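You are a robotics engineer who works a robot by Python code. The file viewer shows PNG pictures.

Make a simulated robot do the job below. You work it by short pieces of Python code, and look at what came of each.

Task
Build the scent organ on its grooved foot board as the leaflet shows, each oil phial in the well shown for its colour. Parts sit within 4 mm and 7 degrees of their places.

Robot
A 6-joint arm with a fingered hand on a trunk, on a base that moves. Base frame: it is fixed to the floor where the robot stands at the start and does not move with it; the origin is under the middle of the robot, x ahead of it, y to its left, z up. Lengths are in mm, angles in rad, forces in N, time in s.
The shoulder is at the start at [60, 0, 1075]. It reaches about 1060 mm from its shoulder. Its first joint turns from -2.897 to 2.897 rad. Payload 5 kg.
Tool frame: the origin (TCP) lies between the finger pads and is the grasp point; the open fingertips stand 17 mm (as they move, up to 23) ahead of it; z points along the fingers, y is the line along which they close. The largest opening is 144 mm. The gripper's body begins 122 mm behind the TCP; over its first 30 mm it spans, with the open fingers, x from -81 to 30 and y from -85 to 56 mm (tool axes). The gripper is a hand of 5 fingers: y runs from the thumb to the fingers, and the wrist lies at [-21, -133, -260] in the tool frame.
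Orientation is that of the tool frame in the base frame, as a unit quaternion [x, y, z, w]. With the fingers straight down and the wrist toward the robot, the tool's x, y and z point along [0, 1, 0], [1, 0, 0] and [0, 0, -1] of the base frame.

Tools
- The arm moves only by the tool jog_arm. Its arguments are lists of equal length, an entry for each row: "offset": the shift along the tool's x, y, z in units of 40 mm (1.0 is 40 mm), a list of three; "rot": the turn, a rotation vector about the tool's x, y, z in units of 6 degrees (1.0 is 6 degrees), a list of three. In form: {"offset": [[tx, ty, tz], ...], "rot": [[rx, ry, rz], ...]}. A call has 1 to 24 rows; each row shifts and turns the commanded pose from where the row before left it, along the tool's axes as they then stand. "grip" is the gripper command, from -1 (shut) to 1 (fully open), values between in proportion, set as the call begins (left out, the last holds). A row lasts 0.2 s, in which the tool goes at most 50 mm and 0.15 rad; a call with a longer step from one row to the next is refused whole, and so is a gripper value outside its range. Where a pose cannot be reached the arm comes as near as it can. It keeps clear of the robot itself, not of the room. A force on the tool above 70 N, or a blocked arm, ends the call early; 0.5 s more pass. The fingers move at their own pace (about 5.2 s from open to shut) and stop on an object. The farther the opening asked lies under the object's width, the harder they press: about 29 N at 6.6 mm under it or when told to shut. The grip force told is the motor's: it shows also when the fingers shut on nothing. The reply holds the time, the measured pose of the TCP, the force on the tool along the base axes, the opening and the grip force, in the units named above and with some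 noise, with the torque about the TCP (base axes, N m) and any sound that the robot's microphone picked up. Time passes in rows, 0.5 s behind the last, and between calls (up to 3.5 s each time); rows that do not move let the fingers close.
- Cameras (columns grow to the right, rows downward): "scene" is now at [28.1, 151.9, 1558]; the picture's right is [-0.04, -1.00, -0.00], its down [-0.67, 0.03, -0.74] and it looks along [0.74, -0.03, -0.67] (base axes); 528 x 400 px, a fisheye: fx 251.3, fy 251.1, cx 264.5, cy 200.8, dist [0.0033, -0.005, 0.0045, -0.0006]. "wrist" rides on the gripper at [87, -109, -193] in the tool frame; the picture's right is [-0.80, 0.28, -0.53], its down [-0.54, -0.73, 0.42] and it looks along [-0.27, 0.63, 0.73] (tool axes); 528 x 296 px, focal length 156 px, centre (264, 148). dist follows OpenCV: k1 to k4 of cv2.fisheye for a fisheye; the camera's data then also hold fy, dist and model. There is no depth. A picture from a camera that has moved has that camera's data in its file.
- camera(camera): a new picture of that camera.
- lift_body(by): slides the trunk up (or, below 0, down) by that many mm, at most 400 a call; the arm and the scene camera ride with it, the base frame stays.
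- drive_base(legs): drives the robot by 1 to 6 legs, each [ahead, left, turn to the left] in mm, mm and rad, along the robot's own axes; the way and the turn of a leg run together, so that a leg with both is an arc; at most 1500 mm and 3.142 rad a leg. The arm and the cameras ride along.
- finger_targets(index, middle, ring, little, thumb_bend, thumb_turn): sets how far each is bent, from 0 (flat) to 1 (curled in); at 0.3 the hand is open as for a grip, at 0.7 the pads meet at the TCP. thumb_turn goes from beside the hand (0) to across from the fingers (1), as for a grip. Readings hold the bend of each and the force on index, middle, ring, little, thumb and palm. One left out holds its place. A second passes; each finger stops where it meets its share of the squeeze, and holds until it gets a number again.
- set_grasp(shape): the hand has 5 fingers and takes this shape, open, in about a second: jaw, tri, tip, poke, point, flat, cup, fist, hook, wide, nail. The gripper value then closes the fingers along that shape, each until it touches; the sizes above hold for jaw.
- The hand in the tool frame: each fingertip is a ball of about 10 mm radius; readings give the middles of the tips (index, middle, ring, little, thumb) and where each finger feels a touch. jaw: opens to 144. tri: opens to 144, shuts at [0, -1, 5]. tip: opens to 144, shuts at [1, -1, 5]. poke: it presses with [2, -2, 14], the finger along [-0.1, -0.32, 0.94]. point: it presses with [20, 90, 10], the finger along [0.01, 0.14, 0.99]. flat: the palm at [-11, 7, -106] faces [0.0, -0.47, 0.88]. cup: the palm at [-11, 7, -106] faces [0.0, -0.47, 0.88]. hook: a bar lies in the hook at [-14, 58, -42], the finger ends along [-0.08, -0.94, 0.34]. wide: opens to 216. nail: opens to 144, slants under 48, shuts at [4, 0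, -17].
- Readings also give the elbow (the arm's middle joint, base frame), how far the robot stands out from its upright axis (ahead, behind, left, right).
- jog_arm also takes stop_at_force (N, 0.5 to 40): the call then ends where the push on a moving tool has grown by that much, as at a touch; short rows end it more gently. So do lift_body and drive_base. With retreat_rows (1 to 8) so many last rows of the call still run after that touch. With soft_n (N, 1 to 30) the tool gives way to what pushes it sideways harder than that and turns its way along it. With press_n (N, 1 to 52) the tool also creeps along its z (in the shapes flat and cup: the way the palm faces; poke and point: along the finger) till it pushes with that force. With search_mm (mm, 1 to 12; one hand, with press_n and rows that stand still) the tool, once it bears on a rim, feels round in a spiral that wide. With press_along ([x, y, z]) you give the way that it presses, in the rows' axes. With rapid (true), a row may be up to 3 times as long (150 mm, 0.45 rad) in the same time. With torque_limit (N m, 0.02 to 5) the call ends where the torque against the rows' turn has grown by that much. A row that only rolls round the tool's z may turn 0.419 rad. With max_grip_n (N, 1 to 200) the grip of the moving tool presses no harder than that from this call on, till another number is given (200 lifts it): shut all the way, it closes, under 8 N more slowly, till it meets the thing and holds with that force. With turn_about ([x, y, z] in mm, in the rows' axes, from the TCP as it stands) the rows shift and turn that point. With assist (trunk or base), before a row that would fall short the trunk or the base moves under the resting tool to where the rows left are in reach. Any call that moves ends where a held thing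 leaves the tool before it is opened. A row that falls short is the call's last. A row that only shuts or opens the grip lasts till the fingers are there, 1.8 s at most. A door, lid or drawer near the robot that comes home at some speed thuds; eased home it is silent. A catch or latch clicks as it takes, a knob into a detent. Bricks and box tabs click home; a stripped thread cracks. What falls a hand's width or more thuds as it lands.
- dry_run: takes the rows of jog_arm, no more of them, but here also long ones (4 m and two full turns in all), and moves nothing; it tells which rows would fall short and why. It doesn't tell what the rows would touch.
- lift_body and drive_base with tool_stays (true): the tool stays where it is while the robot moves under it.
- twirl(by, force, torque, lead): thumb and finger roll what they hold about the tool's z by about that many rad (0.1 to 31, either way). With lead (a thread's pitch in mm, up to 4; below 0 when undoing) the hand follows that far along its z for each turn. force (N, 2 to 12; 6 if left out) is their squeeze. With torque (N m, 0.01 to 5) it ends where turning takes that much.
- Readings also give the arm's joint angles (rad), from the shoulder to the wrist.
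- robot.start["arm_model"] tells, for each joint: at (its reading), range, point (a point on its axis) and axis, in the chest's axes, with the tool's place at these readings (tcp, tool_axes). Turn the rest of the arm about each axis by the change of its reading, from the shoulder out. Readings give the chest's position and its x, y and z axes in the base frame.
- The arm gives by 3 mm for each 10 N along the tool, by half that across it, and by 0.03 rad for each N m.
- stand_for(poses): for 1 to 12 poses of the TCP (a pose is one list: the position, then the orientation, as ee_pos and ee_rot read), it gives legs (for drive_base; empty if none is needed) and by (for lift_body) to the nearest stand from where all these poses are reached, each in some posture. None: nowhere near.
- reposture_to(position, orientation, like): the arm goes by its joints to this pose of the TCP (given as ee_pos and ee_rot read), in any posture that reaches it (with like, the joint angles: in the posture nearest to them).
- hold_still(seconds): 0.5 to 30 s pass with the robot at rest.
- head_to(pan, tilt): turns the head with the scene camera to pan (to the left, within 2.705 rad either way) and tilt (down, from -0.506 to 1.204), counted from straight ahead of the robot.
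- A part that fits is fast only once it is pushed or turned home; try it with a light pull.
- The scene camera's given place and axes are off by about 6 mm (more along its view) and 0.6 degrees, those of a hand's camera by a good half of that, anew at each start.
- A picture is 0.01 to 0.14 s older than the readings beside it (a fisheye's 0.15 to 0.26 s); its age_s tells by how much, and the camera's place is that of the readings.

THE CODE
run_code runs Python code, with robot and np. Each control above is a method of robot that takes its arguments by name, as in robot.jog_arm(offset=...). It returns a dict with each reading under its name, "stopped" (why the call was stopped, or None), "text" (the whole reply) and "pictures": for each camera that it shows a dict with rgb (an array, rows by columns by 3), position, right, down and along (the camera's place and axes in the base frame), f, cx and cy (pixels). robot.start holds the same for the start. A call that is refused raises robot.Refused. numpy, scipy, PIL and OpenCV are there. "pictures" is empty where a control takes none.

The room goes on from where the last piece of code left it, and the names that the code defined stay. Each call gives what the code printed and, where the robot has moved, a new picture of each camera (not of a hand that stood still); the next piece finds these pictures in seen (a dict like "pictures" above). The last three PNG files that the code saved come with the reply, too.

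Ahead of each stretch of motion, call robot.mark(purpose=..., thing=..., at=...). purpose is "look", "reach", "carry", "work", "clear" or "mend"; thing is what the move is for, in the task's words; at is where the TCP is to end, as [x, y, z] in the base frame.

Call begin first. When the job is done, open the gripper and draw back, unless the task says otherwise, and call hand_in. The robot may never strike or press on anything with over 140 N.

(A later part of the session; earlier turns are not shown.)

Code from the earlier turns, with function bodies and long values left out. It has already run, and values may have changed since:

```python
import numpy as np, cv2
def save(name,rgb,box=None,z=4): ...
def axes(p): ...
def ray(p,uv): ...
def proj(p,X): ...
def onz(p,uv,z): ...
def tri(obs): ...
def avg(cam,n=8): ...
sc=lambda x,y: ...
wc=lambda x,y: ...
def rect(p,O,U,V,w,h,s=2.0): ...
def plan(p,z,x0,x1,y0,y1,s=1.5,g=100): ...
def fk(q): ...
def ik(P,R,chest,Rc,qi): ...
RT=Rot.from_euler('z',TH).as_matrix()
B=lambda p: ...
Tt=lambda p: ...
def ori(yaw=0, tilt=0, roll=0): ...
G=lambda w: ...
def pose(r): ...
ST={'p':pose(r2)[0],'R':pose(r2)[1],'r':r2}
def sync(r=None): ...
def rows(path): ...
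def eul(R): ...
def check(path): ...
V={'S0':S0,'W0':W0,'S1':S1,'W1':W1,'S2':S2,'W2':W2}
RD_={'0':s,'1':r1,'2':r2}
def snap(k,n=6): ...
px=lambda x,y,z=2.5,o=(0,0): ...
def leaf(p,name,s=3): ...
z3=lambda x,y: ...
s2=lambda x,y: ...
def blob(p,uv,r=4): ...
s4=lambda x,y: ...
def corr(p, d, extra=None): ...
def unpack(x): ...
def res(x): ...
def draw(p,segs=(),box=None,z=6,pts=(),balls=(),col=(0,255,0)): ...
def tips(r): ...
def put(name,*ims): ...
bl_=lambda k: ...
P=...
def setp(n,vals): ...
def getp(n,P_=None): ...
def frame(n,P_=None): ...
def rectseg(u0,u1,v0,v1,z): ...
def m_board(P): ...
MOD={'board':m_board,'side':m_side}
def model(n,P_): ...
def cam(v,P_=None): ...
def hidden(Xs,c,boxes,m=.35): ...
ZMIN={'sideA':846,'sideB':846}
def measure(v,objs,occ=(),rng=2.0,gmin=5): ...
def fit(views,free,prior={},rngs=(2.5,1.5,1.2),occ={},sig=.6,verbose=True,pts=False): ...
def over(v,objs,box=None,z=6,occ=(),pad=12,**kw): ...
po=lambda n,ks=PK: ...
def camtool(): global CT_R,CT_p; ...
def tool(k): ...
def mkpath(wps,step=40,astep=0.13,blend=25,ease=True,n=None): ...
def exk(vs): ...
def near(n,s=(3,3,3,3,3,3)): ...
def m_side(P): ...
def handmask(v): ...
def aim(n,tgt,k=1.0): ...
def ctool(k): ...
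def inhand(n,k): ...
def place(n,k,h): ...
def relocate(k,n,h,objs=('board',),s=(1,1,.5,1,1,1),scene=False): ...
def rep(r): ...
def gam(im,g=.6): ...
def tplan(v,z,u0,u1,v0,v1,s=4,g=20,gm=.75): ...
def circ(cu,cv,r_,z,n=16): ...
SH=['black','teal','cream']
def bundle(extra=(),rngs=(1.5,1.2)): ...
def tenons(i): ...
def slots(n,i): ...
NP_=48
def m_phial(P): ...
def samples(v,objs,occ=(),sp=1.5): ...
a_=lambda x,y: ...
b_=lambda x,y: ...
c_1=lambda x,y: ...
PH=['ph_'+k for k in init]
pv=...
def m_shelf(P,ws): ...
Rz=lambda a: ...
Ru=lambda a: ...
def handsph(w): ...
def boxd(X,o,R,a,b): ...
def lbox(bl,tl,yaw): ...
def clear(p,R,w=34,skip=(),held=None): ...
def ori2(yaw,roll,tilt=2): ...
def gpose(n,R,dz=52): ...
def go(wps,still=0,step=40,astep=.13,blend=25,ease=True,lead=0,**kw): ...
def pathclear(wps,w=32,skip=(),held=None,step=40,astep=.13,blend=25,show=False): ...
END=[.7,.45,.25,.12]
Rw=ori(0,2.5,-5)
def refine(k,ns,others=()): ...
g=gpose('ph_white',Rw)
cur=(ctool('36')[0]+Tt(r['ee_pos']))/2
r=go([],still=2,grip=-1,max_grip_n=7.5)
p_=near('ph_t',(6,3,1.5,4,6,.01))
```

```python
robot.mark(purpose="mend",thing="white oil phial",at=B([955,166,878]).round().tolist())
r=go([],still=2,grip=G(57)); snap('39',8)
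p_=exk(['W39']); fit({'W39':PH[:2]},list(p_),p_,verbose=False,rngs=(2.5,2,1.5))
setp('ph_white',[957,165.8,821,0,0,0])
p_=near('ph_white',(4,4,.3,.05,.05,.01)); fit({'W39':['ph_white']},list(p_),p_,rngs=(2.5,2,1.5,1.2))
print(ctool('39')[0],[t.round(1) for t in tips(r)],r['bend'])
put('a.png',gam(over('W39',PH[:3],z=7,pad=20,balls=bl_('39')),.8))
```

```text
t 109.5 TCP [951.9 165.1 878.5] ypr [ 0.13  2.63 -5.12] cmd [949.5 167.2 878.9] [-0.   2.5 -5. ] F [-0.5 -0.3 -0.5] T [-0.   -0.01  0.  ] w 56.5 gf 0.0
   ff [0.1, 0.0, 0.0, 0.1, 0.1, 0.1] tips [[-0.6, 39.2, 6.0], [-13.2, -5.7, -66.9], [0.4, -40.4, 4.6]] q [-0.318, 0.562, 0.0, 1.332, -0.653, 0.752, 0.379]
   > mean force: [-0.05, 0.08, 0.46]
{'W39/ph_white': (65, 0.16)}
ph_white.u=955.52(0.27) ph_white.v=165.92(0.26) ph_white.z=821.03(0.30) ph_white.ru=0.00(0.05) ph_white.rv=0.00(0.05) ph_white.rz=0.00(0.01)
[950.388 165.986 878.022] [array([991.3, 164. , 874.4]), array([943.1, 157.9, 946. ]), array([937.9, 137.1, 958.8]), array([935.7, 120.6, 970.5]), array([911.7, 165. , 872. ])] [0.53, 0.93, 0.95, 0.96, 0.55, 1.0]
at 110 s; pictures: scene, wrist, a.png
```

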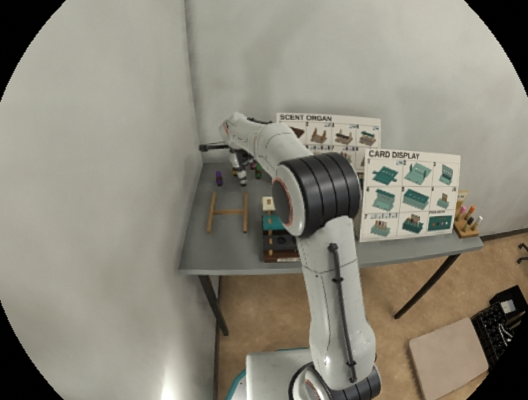

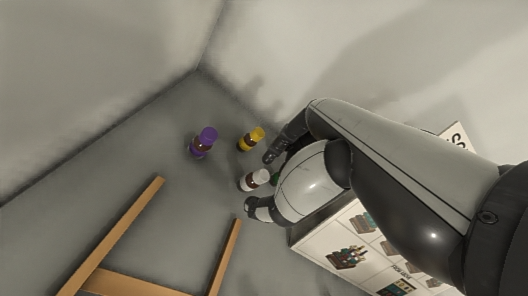

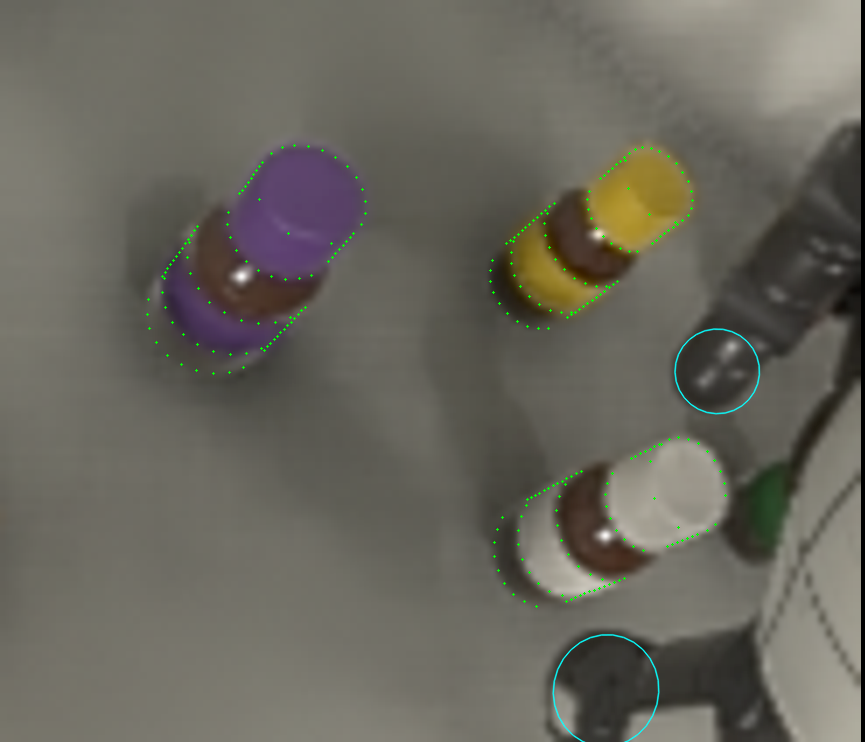

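```python
r=go([(Tt(ST['p'])+[4,.9,0],None)],ease=False,still=7,grip=-1,max_grip_n=16); snap('40',8)
print([t.round(1) for t in tips(r)],r['bend'])
p_=exk(['W40']); fit({'W40':PH[:2]},list(p_),p_,verbose=False,rngs=(2.5,2,1.5))
p_=near('ph_white',(3,3,1,4,4,.01)); fit({'W40':['ph_white']},list(p_),p_,rngs=(2.5,2,1.5,1.2))
put('a.png',gam(over('W40',['ph_white'],box=(228,115,320,205),z=10),.7))
```

```text
t 111.6 TCP [955.6 167.3 878. ] ypr [ 0.13  2.63 -5.12] cmd [953.5 168.1 878.9] [-0.   2.5 -5. ] F [-0.7 -0.6 -0.4] T [0.01 0.02 0.01] w 14.8 gf 15.9
   ff [16.0, 0.0, 0.1, 0.0, 16.0, 0.1] tips [[1.0, 14.4, 5.6], [-11.6, -6.8, -72.8], [0.0, -20.6, 3.7]] q [-0.318, 0.576, 0.0, 1.311, -0.651, 0.761, 0.37]
   > mean force: [0.09, 0.0, 0.18]
   > touch: [[0.9, 7.4, 5.8], -, -, -, [-0.2, -12.9, 4.0]]
[array([970.3, 167.9, 873. ]), array([945.5, 162.3, 951.2]), array([941.2, 139.6, 963.4]), array([940.4, 124.6, 974.8]), array([935.2, 167. , 873.4])] [0.67, 0.96, 0.97, 0.99, 0.65, 1.0]
{'W40/ph_white': (32, 0.14)}
ph_white.u=954.88(0.72) ph_white.v=166.33(0.69) ph_white.z=821.06(0.97) ph_white.ru=0.78(1.12) ph_white.rv=-1.72(1.74) ph_white.rz=0.00(0.01)
at 112 s; pictures: scene, wrist, a.png
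```

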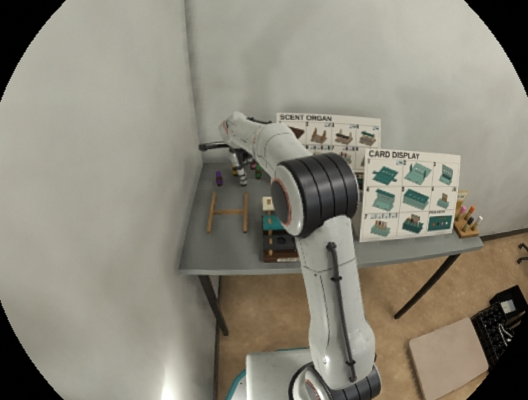

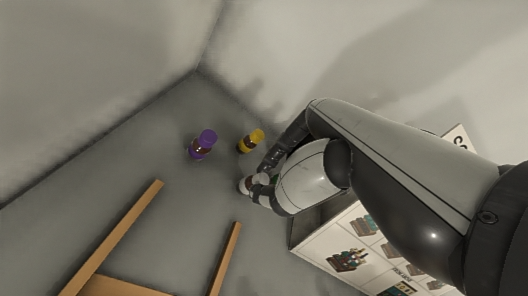

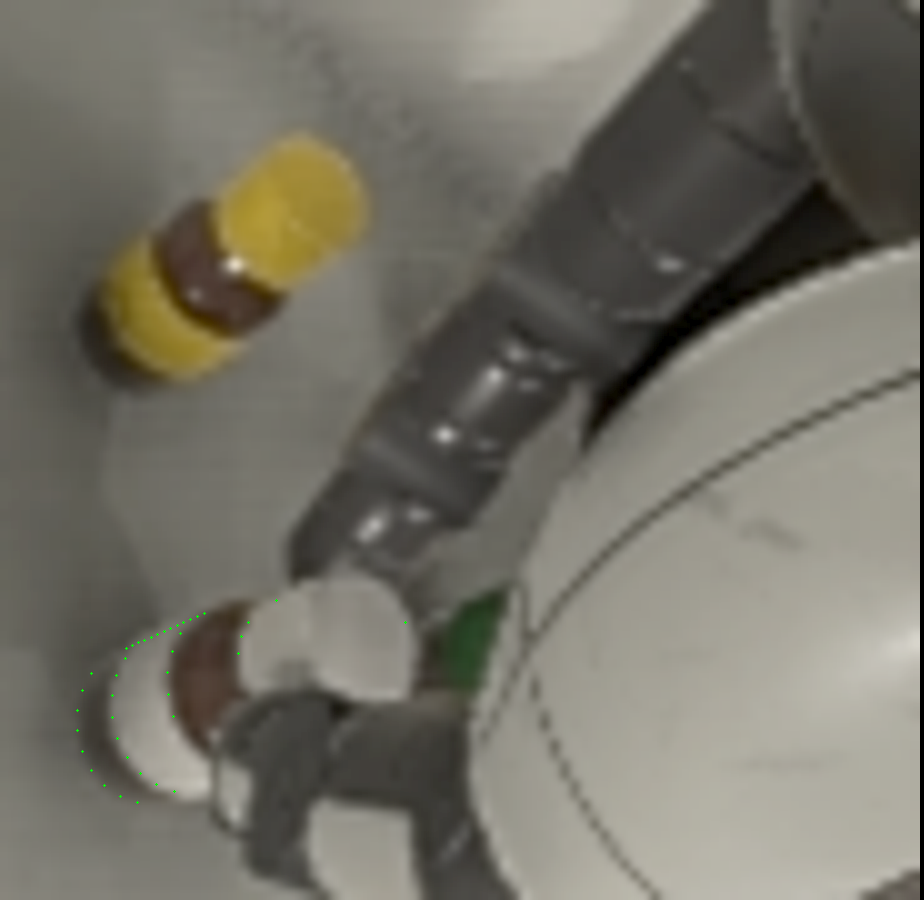

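```python
def m_held(P):
    S,bx=m_phial(P); d=np.array([0,0,52.]); return S-d,[(np.array(a)-d,np.array(b)-d) for a,b in bx]
MOD={'phh':m_held,**MOD}
_hm2=handmask; TIGHT=set()
def handmask(v):
    if v in TIGHT:
        m=np.zeros(V[v]['rgb'].shape[:2],np.uint8); r=RD_[v[1:]]; p,R=ctool(v[1:]); uv=proj(cam(v),(p+np.array(r['fingertips'])@R.T)@RT.T); I=lambda a:tuple(int(round(x)) for x in a)
        cv2.fillPoly(m,[np.array([(300,100),(325,93),(380,108),(500,160),(528,158),(528,296),(450,296),(385,250),(345,198),(292,220),(275,216),(266,200),(276,168),(270,130)])],1)
        cv2.line(m,I(uv[0]+[3,-9]),(280,133),1,15); cv2.line(m,I(uv[4]+[0,1]),(280,198),1,17); cv2.line(m,I(uv[4]+[1,6]),(275,207),1,13)
        return m
    return _hm2(v)
def well(n):
    sh,k={'ph_white':('black',-P['w3']),'ph_red':('black',0),'ph_green':('black',P['w3']),'ph_purple':('teal',P['w2']),'ph_pink':('teal',-P['w2']),'ph_yellow':('cream',P['w2']),'ph_blue':('cream',-P['w2'])}[n]
    o,R=frame(sh); return o+R@[0,k,0]
def heldfit(k,h,n,scene=None,s=(.8,.8,.8,3,3,.01)):
    TIGHT.add('W'+k); occ=[x for x in PH if x!=n]+['phh']; place('phh',k,h)
    vs_=['W'+k]+(['S'+k] if scene else []); p_=exk(vs_); fit({v:['board','black','teal','cream'] for v in vs_},list(p_),p_,occ=occ+['sideA','sideB'],verbose=False,rngs=(2,1.5,1.2)); place('phh',k,h)
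    p,R=ctool(k); ft=np.array(RD_[k]['fingertips']); mid=p+R@(ft[0]+ft[4])/2; P['phh.u'],P['phh.v']=mid[:2]; print('pred',getp('phh'))
    p_=near('phh',s); fit({v:['phh'] for v in vs_},list(p_),p_,rngs=(2,1.5,1.2))
    o,R=frame('phh'); bot=o-52*R[:,2]; print('bottom - well',(bot-well(n)).round(2),'axis',R[:,2].round(3)); return bot,R[:,2]
def grasped(k,n):
    o,R=frame(n); setp('phh',np.r_[o+52*R[:,2],getp(n)[3:]]); return inhand('phh',k)
def over_well(n,h,R,dz):
    Rt=RT.T@R; return well(n)+[0,0,dz]-Rt@(h[0]-52*h[1][:,2])
h=grasped('40','ph_white'); print(h[0])
Rp=ori(0,1.5,-5); t=over_well('ph_white',h,Rp,10)+[-1,1,.5]; c=Tt(ST['p'])
wp=[(c+[0,0,85],None),([790,70,1015],None),([670,-10,1012],Rp),(t+[0,0,35],None),(t,None)]
pathclear(wp,w=16,held='ph_white')
robot.mark(purpose="carry",thing="white oil phial",at=B(t-[0,0,19]).round().tolist())
r=go(wp,ease=([.2,.45,.75],END),still=1); snap('41',12)
bot,ax=heldfit('41',h,'ph_white')
put('a.png',gam(over('W41',['phh','black','teal'],box=(200,140,300,225),z=10),.7))
put('b.png',gam(draw(cam('S41'),box=(270,195,340,265),z=12,segs=model('phh',P)[0][NP_*2:NP_*5:2]),.7))
```

```text
[-0.723 -1.329  5.01 ]
[(8.4, 'black', [623.0, -37.0, 944.0]), (15.6, 'teal', [623.0, -37.0, 944.0]), (16.9, 'cream', [708.0, 16.0, 1013.0]), (30.8, 'ph_yellow', [953.0, 168.0, 892.0])]
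rows 13 max dq 0.14 err 0.0 min q5 0.71 [ 0.03 -0.5   0.    2.35 -0.27  0.71 -0.18]
t 116.2 TCP [624.2 -38.2 945.6] ypr [-0.32  1.76 -4.95] cmd [623.2 -36.8 944.4] [ 0.   1.5 -5. ] F [-0.3  0.1  0.1] T [0.03 0.02 0.04] w 13.3 gf 15.8
   ff [15.9, 0.0, 0.1, 0.1, 15.7, 0.0] tips [[1.0, 14.4, 5.6], [-11.7, -3.6, -83.7], [0.6, -20.7, 4.4]] q [0.024, -0.497, 0.0, 2.351, -0.286, 0.71, -0.166]
   > touch: [[1.4, 7.4, 5.7], -, -, -, [1.1, -12.2, 4.7]]
pred [620.298 -36.735 939.407   0.843  -0.823  -0.388]
{'W41/phh': (52, 0.14)}
phh.u=621.71(0.48) phh.v=-37.02(0.40) phh.z=940.57(0.62) phh.ru=0.92(0.72) phh.rv=-0.23(0.71) phh.rz=-0.39(0.01)
bottom - well [-1.58  2.02 11.63] axis [-0.004 -0.016  1.   ]
at 116 s; pictures: scene, wrist, a.png, b.png
```

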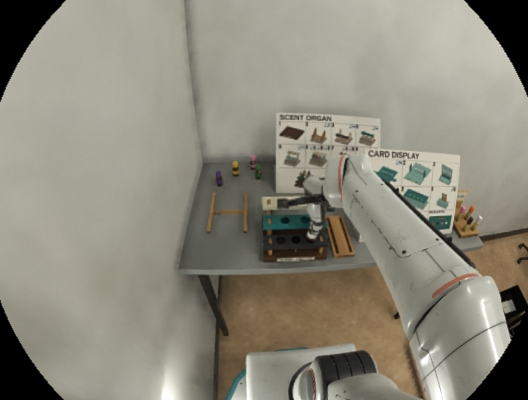

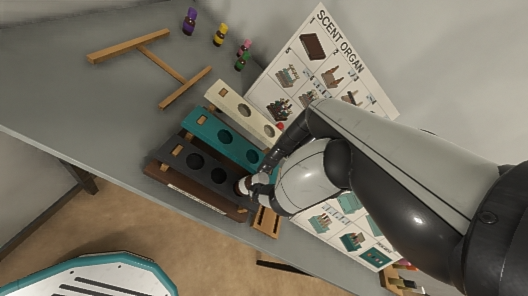

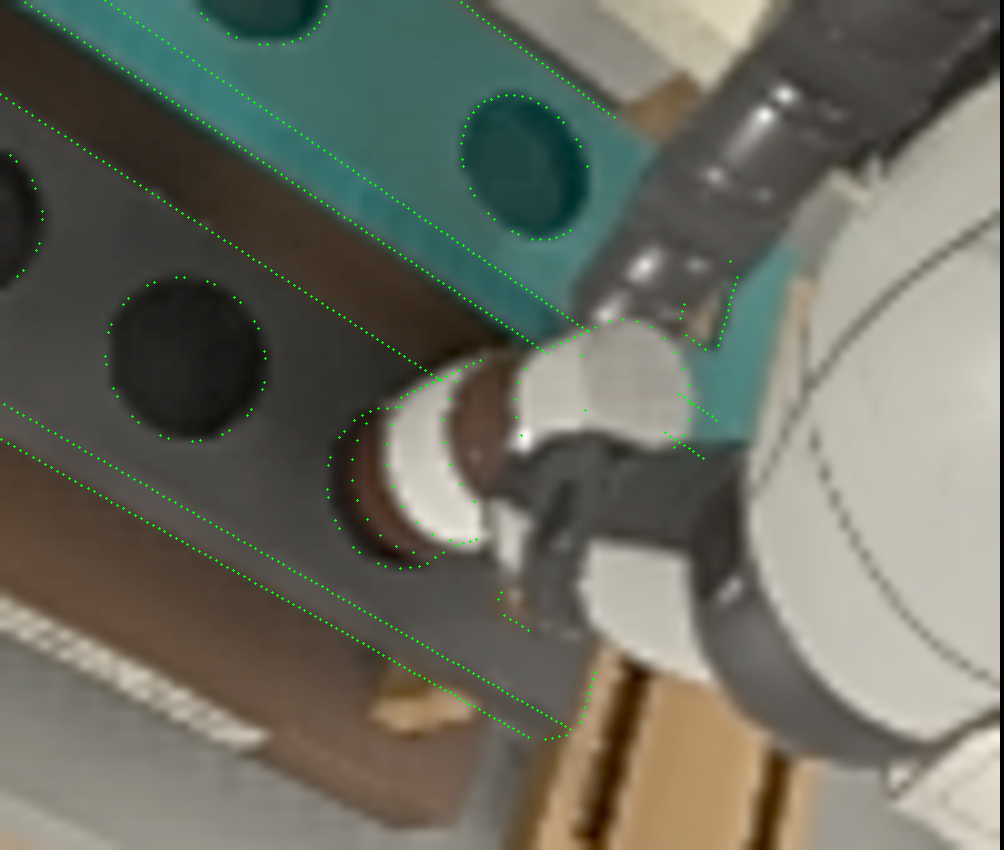

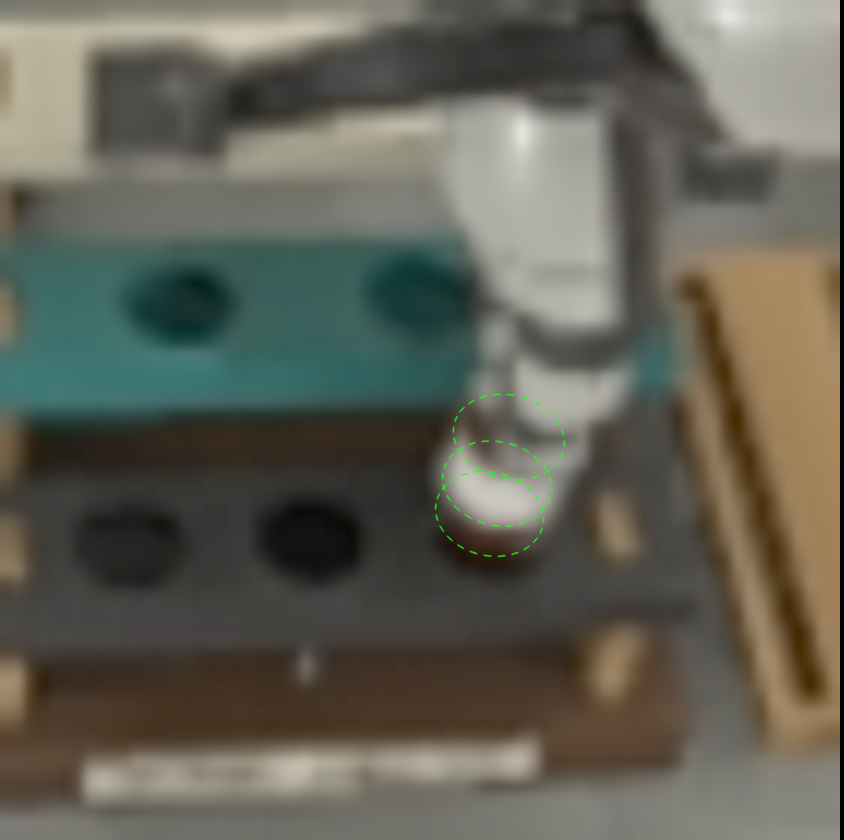

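```python
def nxt():
    return str(max(int(k) for k in RD_)+1)
def align(n,k,bot,dz=2.5):
    h=inhand('phh',k); e=bot-well(n); t=Tt(ST['p'])-e+[0,0,dz]
    go([(t+[0,0,(e[2]-dz)*.6],None),(t,None)],step=4,blend=2,ease=([],[.6,.35]),still=1); k=nxt(); snap(k,10)
    bot,ax=heldfit(k,h,n,s=(.8,.8,.4,1,1,.01)); return k,bot
def insert(n,k,bot):
    h=inhand('phh',k); e=bot-well(n); c=Tt(ST['p'])-[e[0],e[1],0]
    go([(c+[0,0,-.8],None),(c+[0,0,-e[2]-13],None)],step=2.5,blend=0,ease=([.5,.5,.7],[]),stop_at_force=3); k=nxt(); snap(k,8)
    ZMIN['phh']=well(n)[2]+1; bot,ax=heldfit(k,h,n,s=(.8,.8,.6,4,4,.01)); ZMIN['phh']=0
    put('a.png',gam(draw(cam('W'+k),box=(170,110,320,240),z=7),.7)); return k,bot
k,bot=align('ph_white','41',bot)
if np.linalg.norm((bot-well('ph_white'))[:2])<1.3: k,bot=insert('ph_white',k,bot)
put('b.png',gam(draw(cam('S'+k),box=(255,185,340,270),z=10),.7))
```

```text
t 117.3 TCP [625.6 -38.8 935.9] ypr [-0.32  1.76 -4.95] cmd [624.7 -38.9 935.3] [ 0.   1.5 -5. ] F [ 0.3 -0.5 -0.2] T [ 0.01 -0.   -0.03] w 13.3 gf 15.7
   ff [15.7, 0.0, 0.1, 0.1, 15.9, 0.1] tips [[1.0, 14.4, 5.6], [-11.7, -3.6, -83.7], [0.6, -20.7, 4.4]] q [0.035, -0.487, 0.0, 2.368, -0.271, 0.677, -0.168]
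   > touch: [[0.6, 8.0, 5.8], -, -, -, [1.2, -12.0, 5.2]]
pred [620.973 -38.996 930.936   0.891  -0.254  -0.455]
{'W42/phh': (53, 0.23)}
phh.u=622.21(0.37) phh.v=-39.20(0.32) phh.z=931.21(0.37) phh.ru=1.49(0.63) phh.rv=0.03(0.64) phh.rz=-0.45(0.01)
bottom - well [-1.31  0.36  2.28] axis [ 0.    -0.026  1.   ]
at 117 s; pictures: scene, wrist, b.png
```

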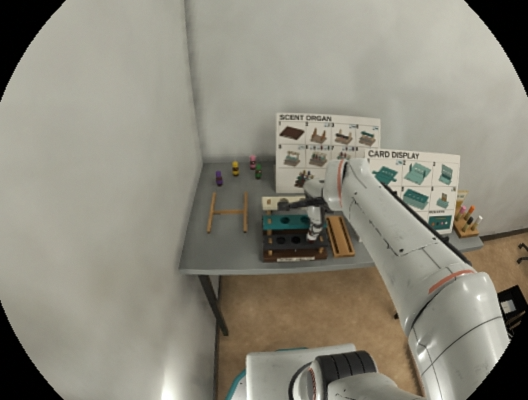

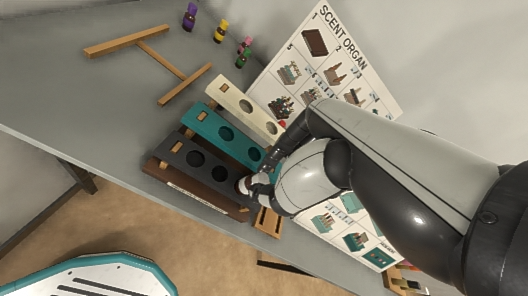

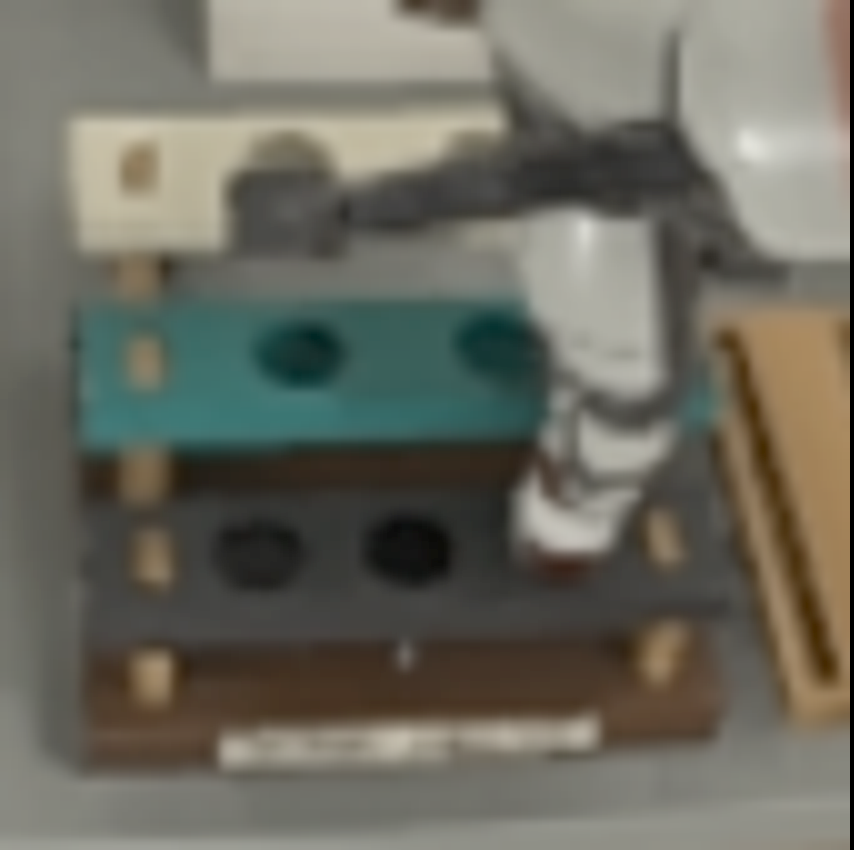

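```python
k,bot=insert('ph_white',k,bot+[.2,0,0])
put('b.png',gam(draw(cam('S'+k),box=(255,185,340,270),z=10),.7))
```

```text
t 119.4 TCP [627.4 -39.6 925.9] ypr [-0.32  1.76 -4.95] cmd [625.8 -39.2 925.9] [ 0.   1.5 -5. ] F [0.4 0.2 0.8] T [ 0.02  0.04 -0.02] w 13.4 gf 15.9
   ff [15.8, 0.0, 0.0, 0.0, 15.8, 0.1] tips [[1.0, 14.4, 5.6], [-11.7, -3.6, -83.7], [0.2, -20.6, 4.4]] q [0.035, -0.475, 0.0, 2.382, -0.264, 0.646, -0.157]
   > touch: [[0.5, 8.5, 5.5], -, -, -, [0.7, -12.2, 4.4]]
   > stopped in row 8: the force on the tool changed by as much as was asked; the commanded pose now lies on the row's line, as far along as the tool got
pred [622.749 -39.251 922.494   1.56    0.026  -0.408]
{'W43/phh': (43, 0.13)}
phh.u=623.82(0.44) phh.v=-39.12(0.37) phh.z=922.85(0.51) phh.ru=1.39(0.80) phh.rv=-0.40(0.88) phh.rz=-0.41(0.01)
bottom - well [ 0.69  0.34 -6.09] axis [-0.007 -0.024  1.   ]
at 119 s; pictures: scene, wrist, a.png, b.png
```

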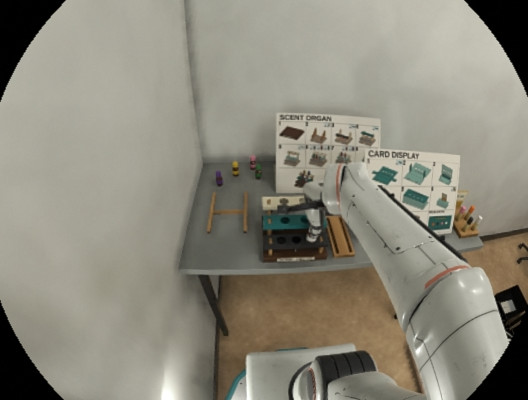

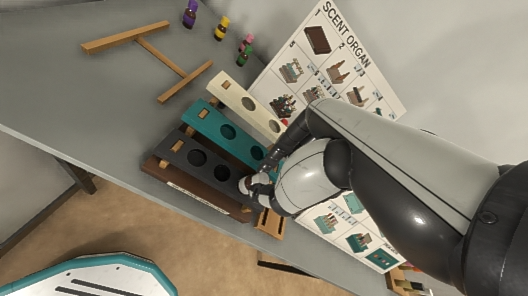

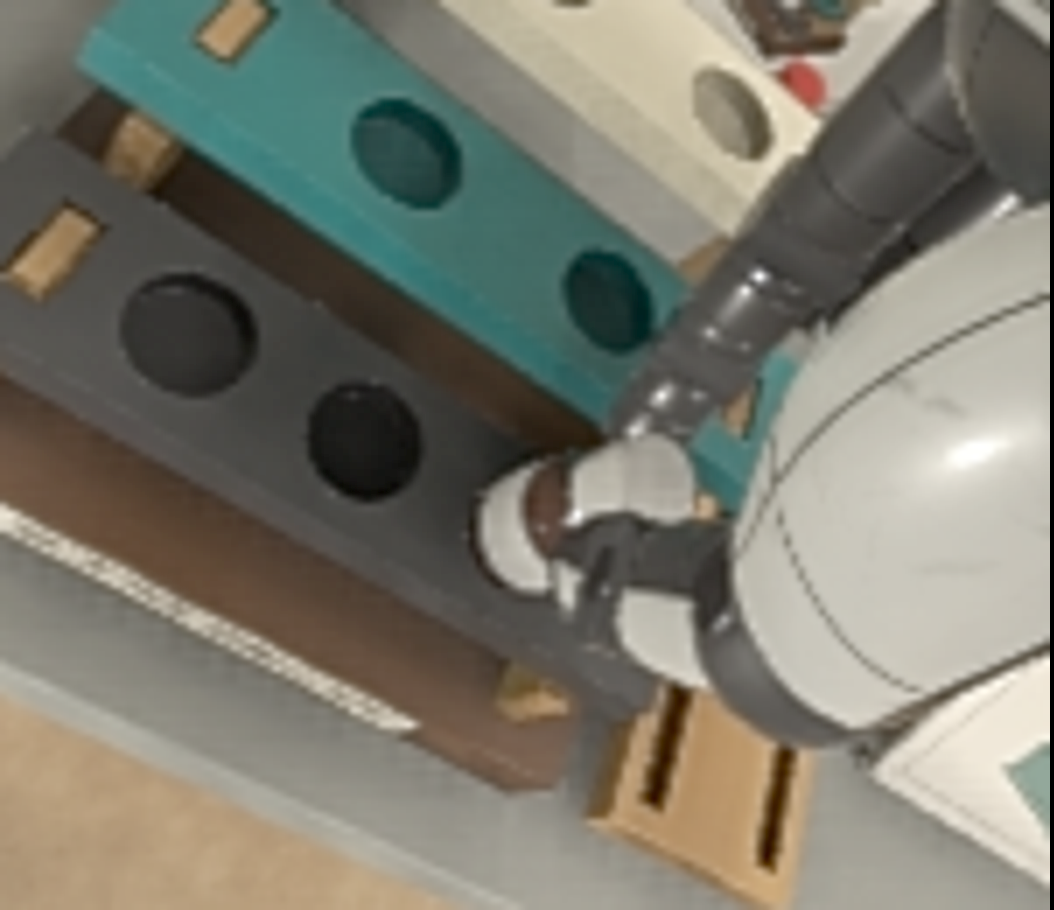

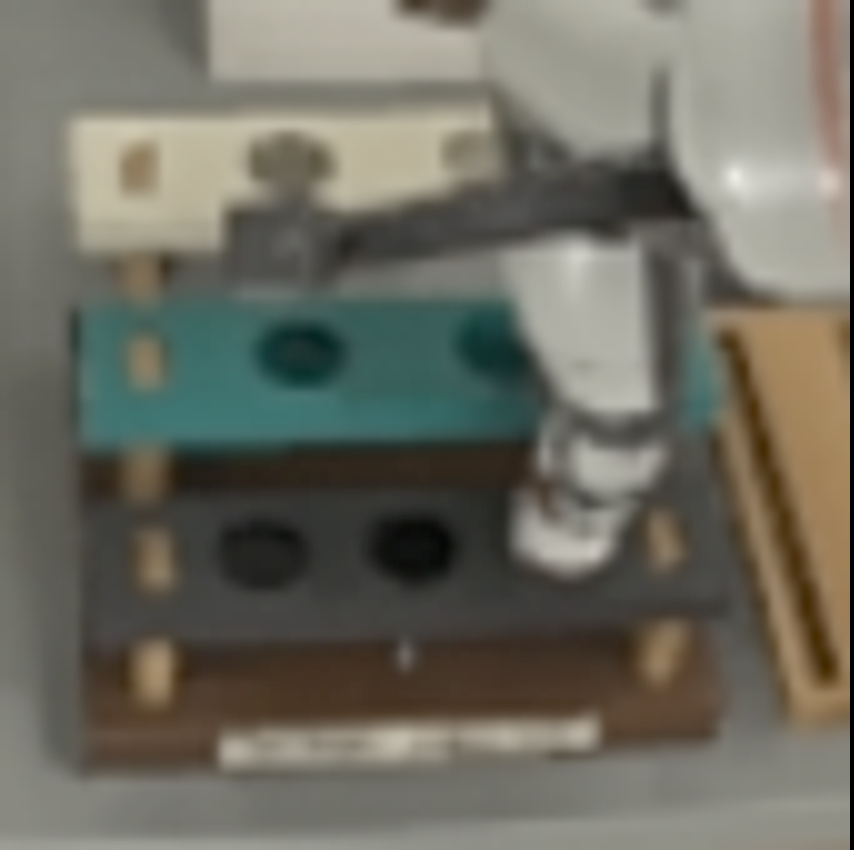

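```python
def release(n,up):
    robot.mark(purpose="clear",thing=n[3:]+" oil phial",at=B(up).round().tolist())
    r=go([],still=1,grip=G(55)); assert r['width']>48
    setp(n,np.r_[well(n)-[0,0,7.5],0,0,0]); k=nxt(); snap(k,6); return k
def atphial(n):
    k=nxt(); snap(k,8); TIGHT.add('W'+k); r=RD_[k]
    p_={**exk(['W'+k]),**near(n,(.4,.3,.1,.01,.01,.01))}
    fit({'W'+k:[n]},list(p_),p_,occ=['cream','teal','black']+[x for x in PH if x!=n],rngs=(2.5,2,1.5,1.2))
    p,R=ctool(k); cur=.6*p+.4*Tt(r['ee_pos']); e=frame(n)[0]+[0,0,52]-(cur+R@[.4,-1.5,4.8]); print('ctool',p.round(1),'move by',e.round(2))
    put('a.png',gam(over('W'+k,[n],box=(190,110,330,230),z=7,balls=bl_(k)),.8)); return k,e
c=Tt(ST['p']); k=release('ph_white',c+[0,0,55])
Rr=ori(0,1.5,-8); g=gpose('ph_red',Rr)+[-.5,1,1]
wp=[(c+[0,0,55],None),([810,-78,985],Rr),(g+[0,0,55],None),(g,None)]
pathclear(wp,w=56,skip=['ph_white','ph_red'])
robot.mark(purpose="reach",thing="red oil phial",at=B(g).round().tolist())
r=go(wp,ease=([.3,.6],END),still=1)
k,e=atphial('ph_red')
put('b.png',gam(draw(cam('S'+k),box=(255,165,340,270),z=9),.7))
```

```text
t 121.3 TCP [627.5 -39.2 925.6] ypr [-0.32  1.76 -4.95] cmd [625.8 -39.2 925.9] [ 0.   1.5 -5. ] F [-0.1 -0.2  0. ] T [ 0.    0.   -0.02] w 53.4 gf 0.1
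   ff [0.0, 0.0, 0.0, 0.1, 0.0, 0.0] tips [[0.1, 38.0, 6.9], [-12.2, -4.3, -68.5], [0.0, -39.2, 3.4]] q [0.033, -0.473, 0.0, 2.382, -0.267, 0.646, -0.152]
   > mean force: [0.04, 0.21, 0.27]
[(19.3, 'teal', [626.0, -39.0, 939.0]), (19.5, 'cream', [626.0, -39.0, 939.0]), (24.8, 'scent', [843.0, -79.0, 878.0]), (49.7, 'black', [626.0, -39.0, 939.0])]
rows 9 max dq 0.12 err 0.0 min q5 0.48 [ 0.08  0.2   0.    1.85 -0.28  0.48 -0.12]
t 124.9 TCP [844.6 -81.1 876.7] ypr [ 0.14  1.63 -8.05] cmd [842.6 -79.4 878. ] [ 0.   1.5 -8. ] F [0.5 0.1 0. ] T [-0.02 -0.02  0.  ] w 53.4 gf 0.0
   ff [0.1, 0.1, 0.0, 0.0, 0.1, 0.0] tips [[0.1, 38.0, 6.9], [-11.8, -5.0, -66.9], [0.0, -39.2, 3.4]] q [0.077, 0.201, 0.0, 1.847, -0.286, 0.48, -0.113]
{'W45/ph_red': (66, 0.19)}
ph_red.u=842.99(0.35) ph_red.v=-81.07(0.28) ph_red.z=820.24(0.10) ph_red.ru=0.00(0.01) ph_red.rv=-0.00(0.01) ph_red.rz=-0.00(0.01)
ctool [842.5 -80.6 877.4] move by [ 1.    0.04 -0.05]
at 125 s; pictures: scene, wrist, a.png, b.png
```

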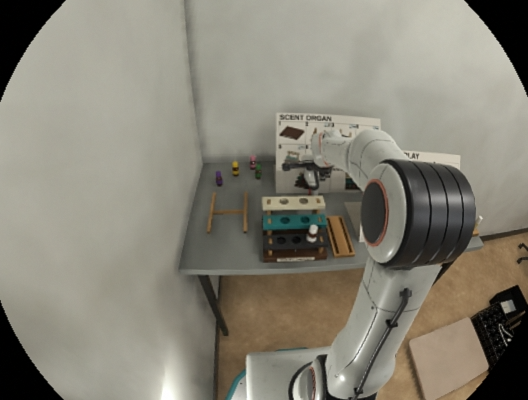

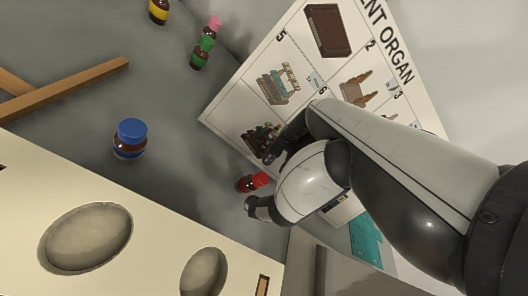

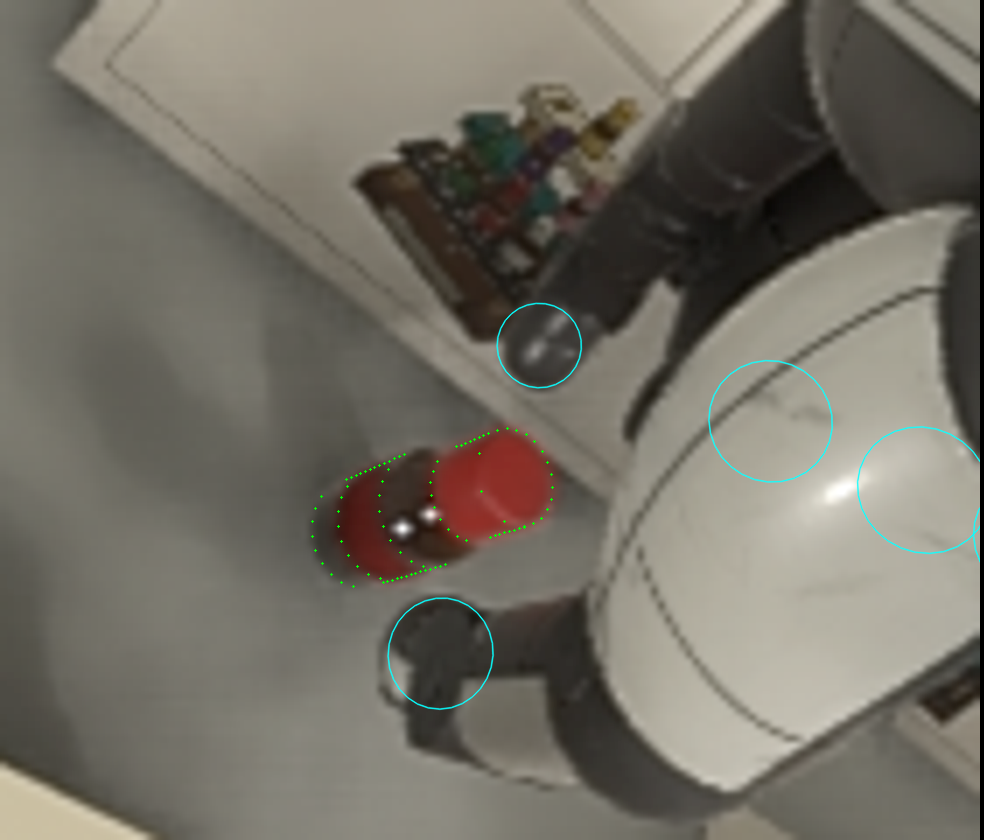

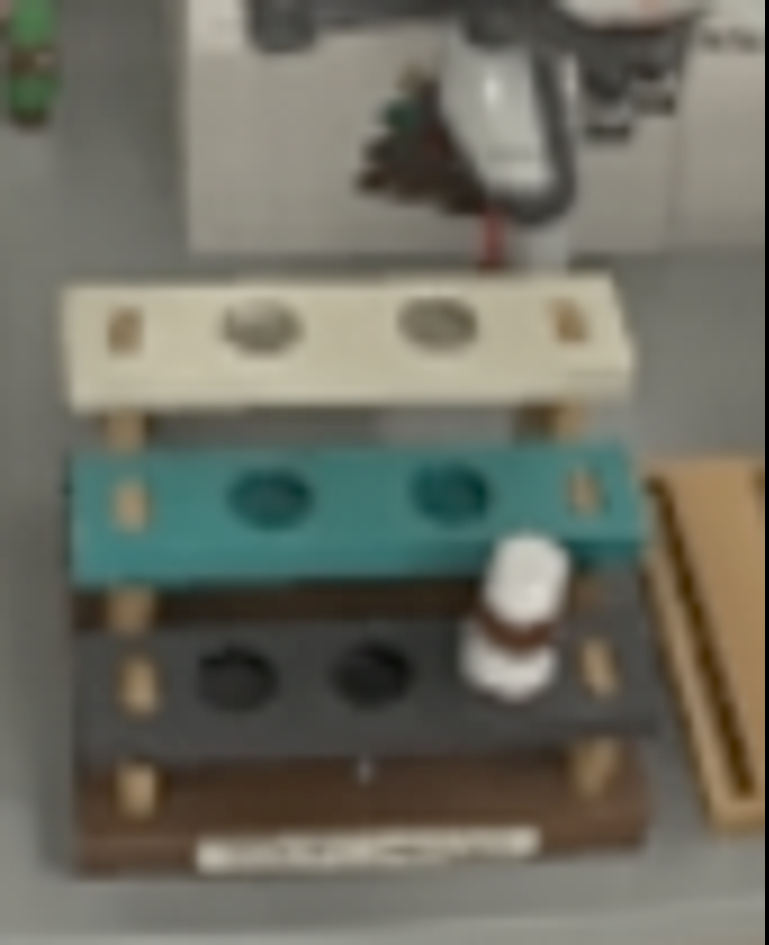

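```python
def pinch(n,k0,e):
    wps=[(Tt(ST['p'])+e,None)] if np.linalg.norm(e)>1.3 else []
    r=go(wps,ease=False,still=7 if wps else 1,grip=-1,max_grip_n=16); k=nxt(); snap(k,8); TIGHT.add('W'+k)
    if not wps:
        for key in ['position','right','down','along']: V['W'+k][key]=V['W'+k0][key]
        for i in range(6): P['W%s:e%d'%(k,i)]=P['W%s:e%d'%(k0,i)]
    p_=near(n,(2,2,.7,3,3,.01)); fit({'W'+k:[n]},list(p_),p_,rngs=(2.5,2,1.5,1.2))
    ft=np.array(r['fingertips']); ok=min(r['finger forces'][0],r['finger forces'][4])>10 and 10<r['width']<22 and abs(ft[0,1]+ft[4,1])<12 and abs(ft[0,0]-ft[4,0])<5 and np.abs(getp(n)[3:5]).max()<6
    put('a.png',gam(over('W'+k,[n],box=(215,115,320,215),z=8),.7)); print('OK' if ok else 'CHECK')
    return ok,grasped(k,n)
def hover(n,h,wp,t):
    pathclear(wp,w=16,held=n)
    robot.mark(purpose="carry",thing=n[3:]+" oil phial",at=B(t-[0,0,17]).round().tolist())
    r=go(wp,ease=([.2,.45,.75],END),still=1); k=nxt(); snap(k,12)
    bot,ax=heldfit(k,h,n)
    put('b.png',gam(over('W'+k,['phh','black','teal','cream'],box=(190,130,300,225),z=9),.7)); return k,bot,ax
n='ph_red'; ok,h=pinch(n,k,e)
if ok:
    t=over_well(n,h,Rr,10)+[-.5,.3,0]; c=Tt(ST['p'])
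    k,bot,ax=hover(n,h,[(c+[0,0,95],None),([790,-58,1014],None),([660,-5,1012],None),(t+[0,0,35],None),(t,None)],t)
```

```text
t 127.2 TCP [844.5 -81.  876.5] ypr [ 0.14  1.63 -8.05] cmd [842.6 -79.4 878. ] [ 0.   1.5 -8. ] F [-0.3  0.1 -1. ] T [-0.01 -0.01  0.01] w 16.0 gf 16.3
   ff [14.3, 0.0, 0.0, 0.0, 14.5, 0.1] tips [[1.3, 15.5, 4.9], [-12.7, -4.9, -76.3], [-0.2, -20.5, 3.8]] q [0.077, 0.201, 0.0, 1.848, -0.286, 0.48, -0.113]
   > mean force: [-0.18, -0.04, 0.23]
   > touch: [[0.4, 8.1, 4.5], -, -, -, [0.7, -13.3, 4.5]]
{'W46/ph_red': (51, 0.17)}
ph_red.u=841.84(0.55) ph_red.v=-80.93(0.59) ph_red.z=820.16(0.68) ph_red.ru=0.70(0.89) ph_red.rv=0.38(0.91) ph_red.rz=-0.00(0.01)
OK
[(8.2, 'black', [624.0, 6.0, 944.0]), (14.9, 'teal', [624.0, 6.0, 944.0]), (16.6, 'cream', [702.0, -22.0, 1013.0]), (17.8, 'ph_white', [629.0, 5.0, 981.0])]
rows 10 max dq 0.11 err 0.0 min q5 0.59 [-0.18 -0.48  0.    2.34 -0.57  0.76  0.16]
t 131.3 TCP [625.    7.7 943.1] ypr [ 0.14  1.63 -8.05] cmd [624.    6.3 944.2] [ 0.   1.5 -8. ] F [-0.4  0.5 -0.5] T [ 0.05  0.04 -0.01] w 15.7 gf 15.8
   ff [14.4, 0.1, 0.0, 0.0, 14.3, 0.0] tips [[1.3, 15.5, 4.9], [-11.8, -2.7, -82.7], [-0.2, -20.5, 3.8]] q [-0.185, -0.473, 0.0, 2.339, -0.578, 0.764, 0.173]
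   > touch: [[1.0, 8.6, 4.7], -, -, -, [0.0, -13.8, 4.8]]
pred [622.384   7.454 937.974   0.729   0.291   0.023]
{'W47/phh': (54, 0.21)}
phh.u=623.32(0.50) phh.v=7.50(0.44) phh.z=938.61(0.62) phh.ru=0.59(0.83) phh.rv=0.02(0.77) phh.rz=0.02(0.01)
bottom - well [-0.46  2.22  9.66] axis [ 0.   -0.01  1.  ]
at 131 s; pictures: scene, wrist, a.png, b.png
```

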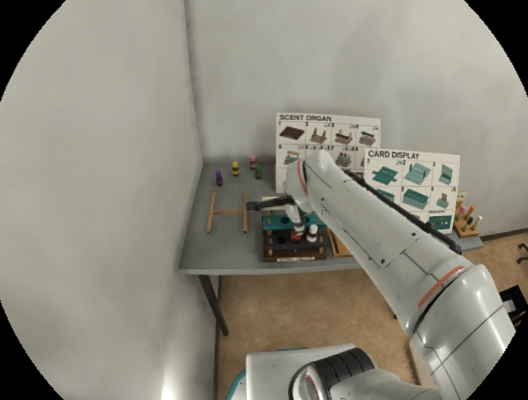

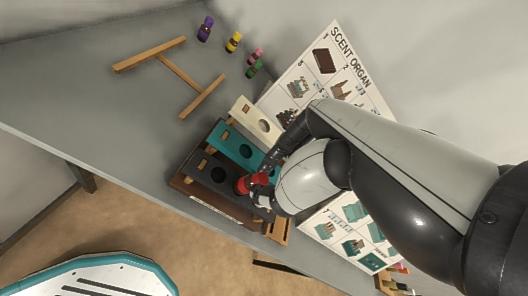

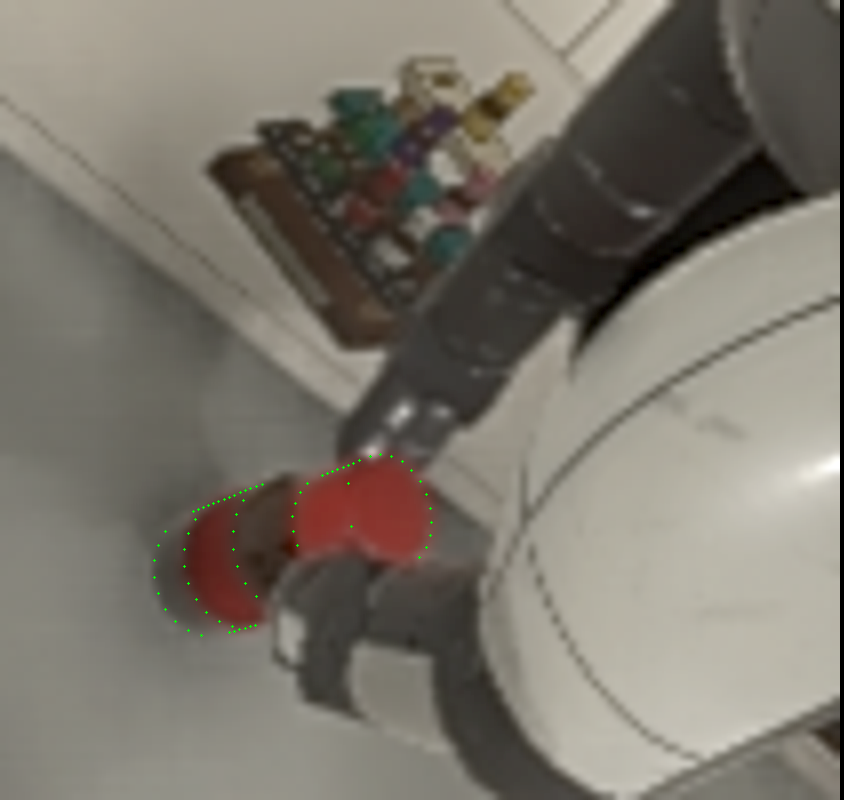

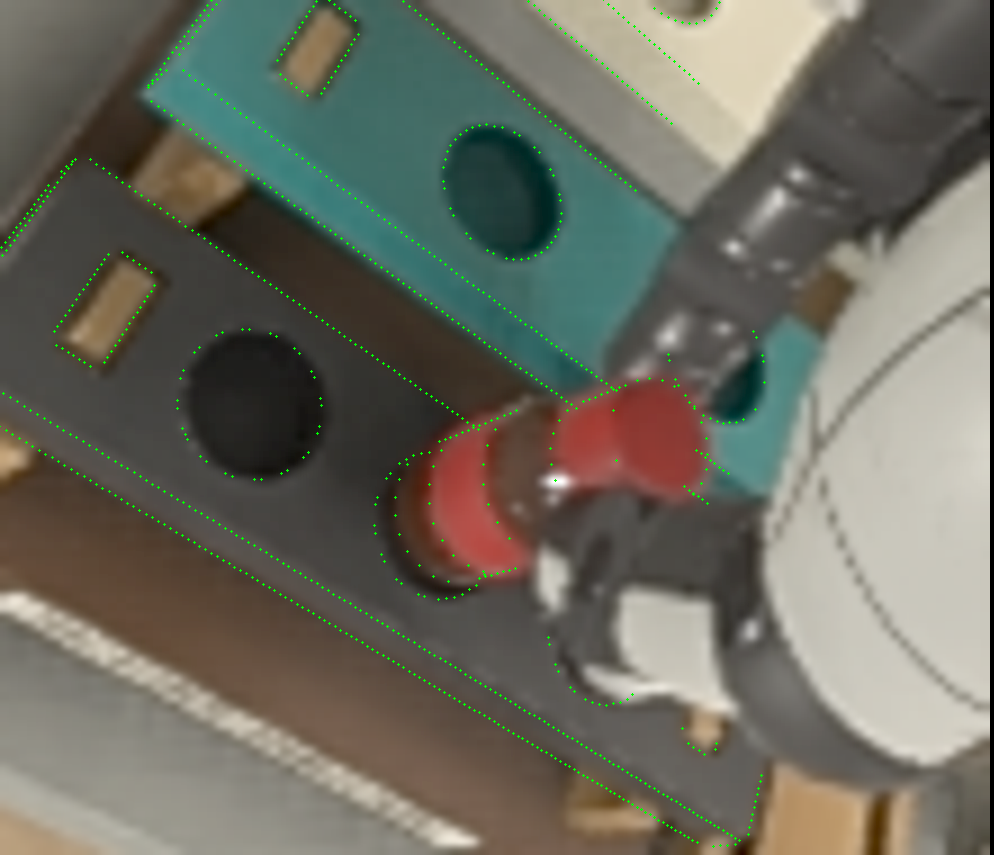

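```python
def heldfit(k,h,n,scene=None,s=(.8,.8,.8,3,3,.01)):
    TIGHT.add('W'+k); occ=[x for x in PH if x!=n]+['phh']; place('phh',k,h)
    vs_=['W'+k]+(['S'+k] if scene else []); p_=exk(vs_)
    for sh in SH: p_.update({sh+'.u':(P[sh+'.u'],.4),sh+'.v':(P[sh+'.v'],.5)})
    fit({v:['board','black','teal','cream'] for v in vs_},list(p_),p_,occ=occ+['sideA','sideB'],verbose=False,rngs=(2,1.5,1.2)); place('phh',k,h)
    p,R=ctool(k); ft=np.array(RD_[k]['fingertips']); mid=p+R@((ft[0]+ft[4])/2+[0,1.2,0]); P['phh.u'],P['phh.v']=mid[:2]; print('pred',getp('phh'),[getp(x)[:2].round(1).tolist() for x in SH])
    p_=near('phh',s); fit({v:['phh'] for v in vs_},list(p_),p_,rngs=(2,1.5,1.2))
    o,R=frame('phh'); bot=o-52*R[:,2]; print('bottom - well',(bot-well(n)).round(2),'axis',R[:,2].round(3)); return bot,R[:,2]
bot,ax=heldfit(k,h,n)
k,bot=align(n,k,bot)
if np.linalg.norm((bot-well(n))[:2])<2: k,bot=insert(n,k,bot)
put('b.png',gam(draw(cam('S'+k),box=(255,185,340,270),z=10),.7))
```

```text
pred [624.438   7.451 937.248   0.729   0.291   0.024] [[624.9, 5.4], [675.2, 5.0], [724.8, 4.8]]
{'W47/phh': (52, 0.15)}
phh.u=624.76(0.49) phh.v=7.23(0.44) phh.z=937.60(0.62) phh.ru=1.04(0.82) phh.rv=0.58(0.77) phh.rz=0.02(0.01)
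bottom - well [-0.62  2.76  8.66] axis [ 0.01  -0.018  1.   ]
t 132.4 TCP [627.2   3.7 936.7] ypr [ 0.14  1.63 -8.05] cmd [624.6   3.6 938.1] [ 0.   1.5 -8. ] F [ 0.5  0.2 -0.7] T [-0.01  0.   -0.05] w 15.8 gf 16.1
   ff [14.0, 0.0, 0.1, 0.1, 13.9, 0.0] tips [[1.0, 15.0, 6.3], [-11.8, -2.7, -82.7], [-0.2, -20.5, 3.8]] q [-0.173, -0.469, 0.0, 2.351, -0.569, 0.742, 0.169]
   > touch: [[1.1, 8.0, 4.4], -, -, -, [0.5, -13.2, 3.8]]
pred [624.839   3.793 931.496   0.971   0.581  -0.075] [[625.2, 5.5], [675.4, 5.2], [724.9, 5.0]]
{'W48/phh': (54, 0.14)}
phh.u=625.32(0.39) phh.v=3.71(0.35) phh.z=931.63(0.37) phh.ru=1.09(0.62) phh.rv=0.30(0.61) phh.rz=-0.07(0.01)
bottom - well [-0.12 -0.77  2.68] axis [ 0.005 -0.019  1.   ]
t 134.7 TCP [626.3   3.7 924.6] ypr [ 0.08  1.71 -8.14] cmd [624.7   4.3 924.6] [ 0.   1.5 -8. ] F [-0.2  0.8  1.4] T [-0.01  0.01 -0.02] w 15.1 gf 16.1
   ff [14.4, 0.0, 0.0, 0.0, 14.4, 0.0] tips [[1.0, 15.0, 6.3], [-11.8, -2.7, -82.7], [-0.2, -20.5, 3.8]] q [-0.173, -0.461, 0.0, 2.377, -0.576, 0.703, 0.202]
   > touch: [[1.6, 8.7, 6.0], -, -, -, [1.6, -11.6, 4.1]]
   > stopped in row 8: the force on the tool changed by as much as was asked; the commanded pose now lies on the row's line, as far along as the tool got
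pred [624.949   3.843 919.096   1.157   0.32   -0.024] [[625.3, 5.4], [675.4, 5.2], [724.8, 5.0]]
{'W49/phh': (45, 0.23)}
phh.u=625.65(0.47) phh.v=3.81(0.41) phh.z=919.48(0.52) phh.ru=2.28(0.96) phh.rv=0.49(1.11) phh.rz=-0.02(0.01)
bottom - well [-0.09  0.45 -9.43] axis [ 0.008 -0.04   0.999]
at 135 s; pictures: scene, wrist, a.png, b.png
```

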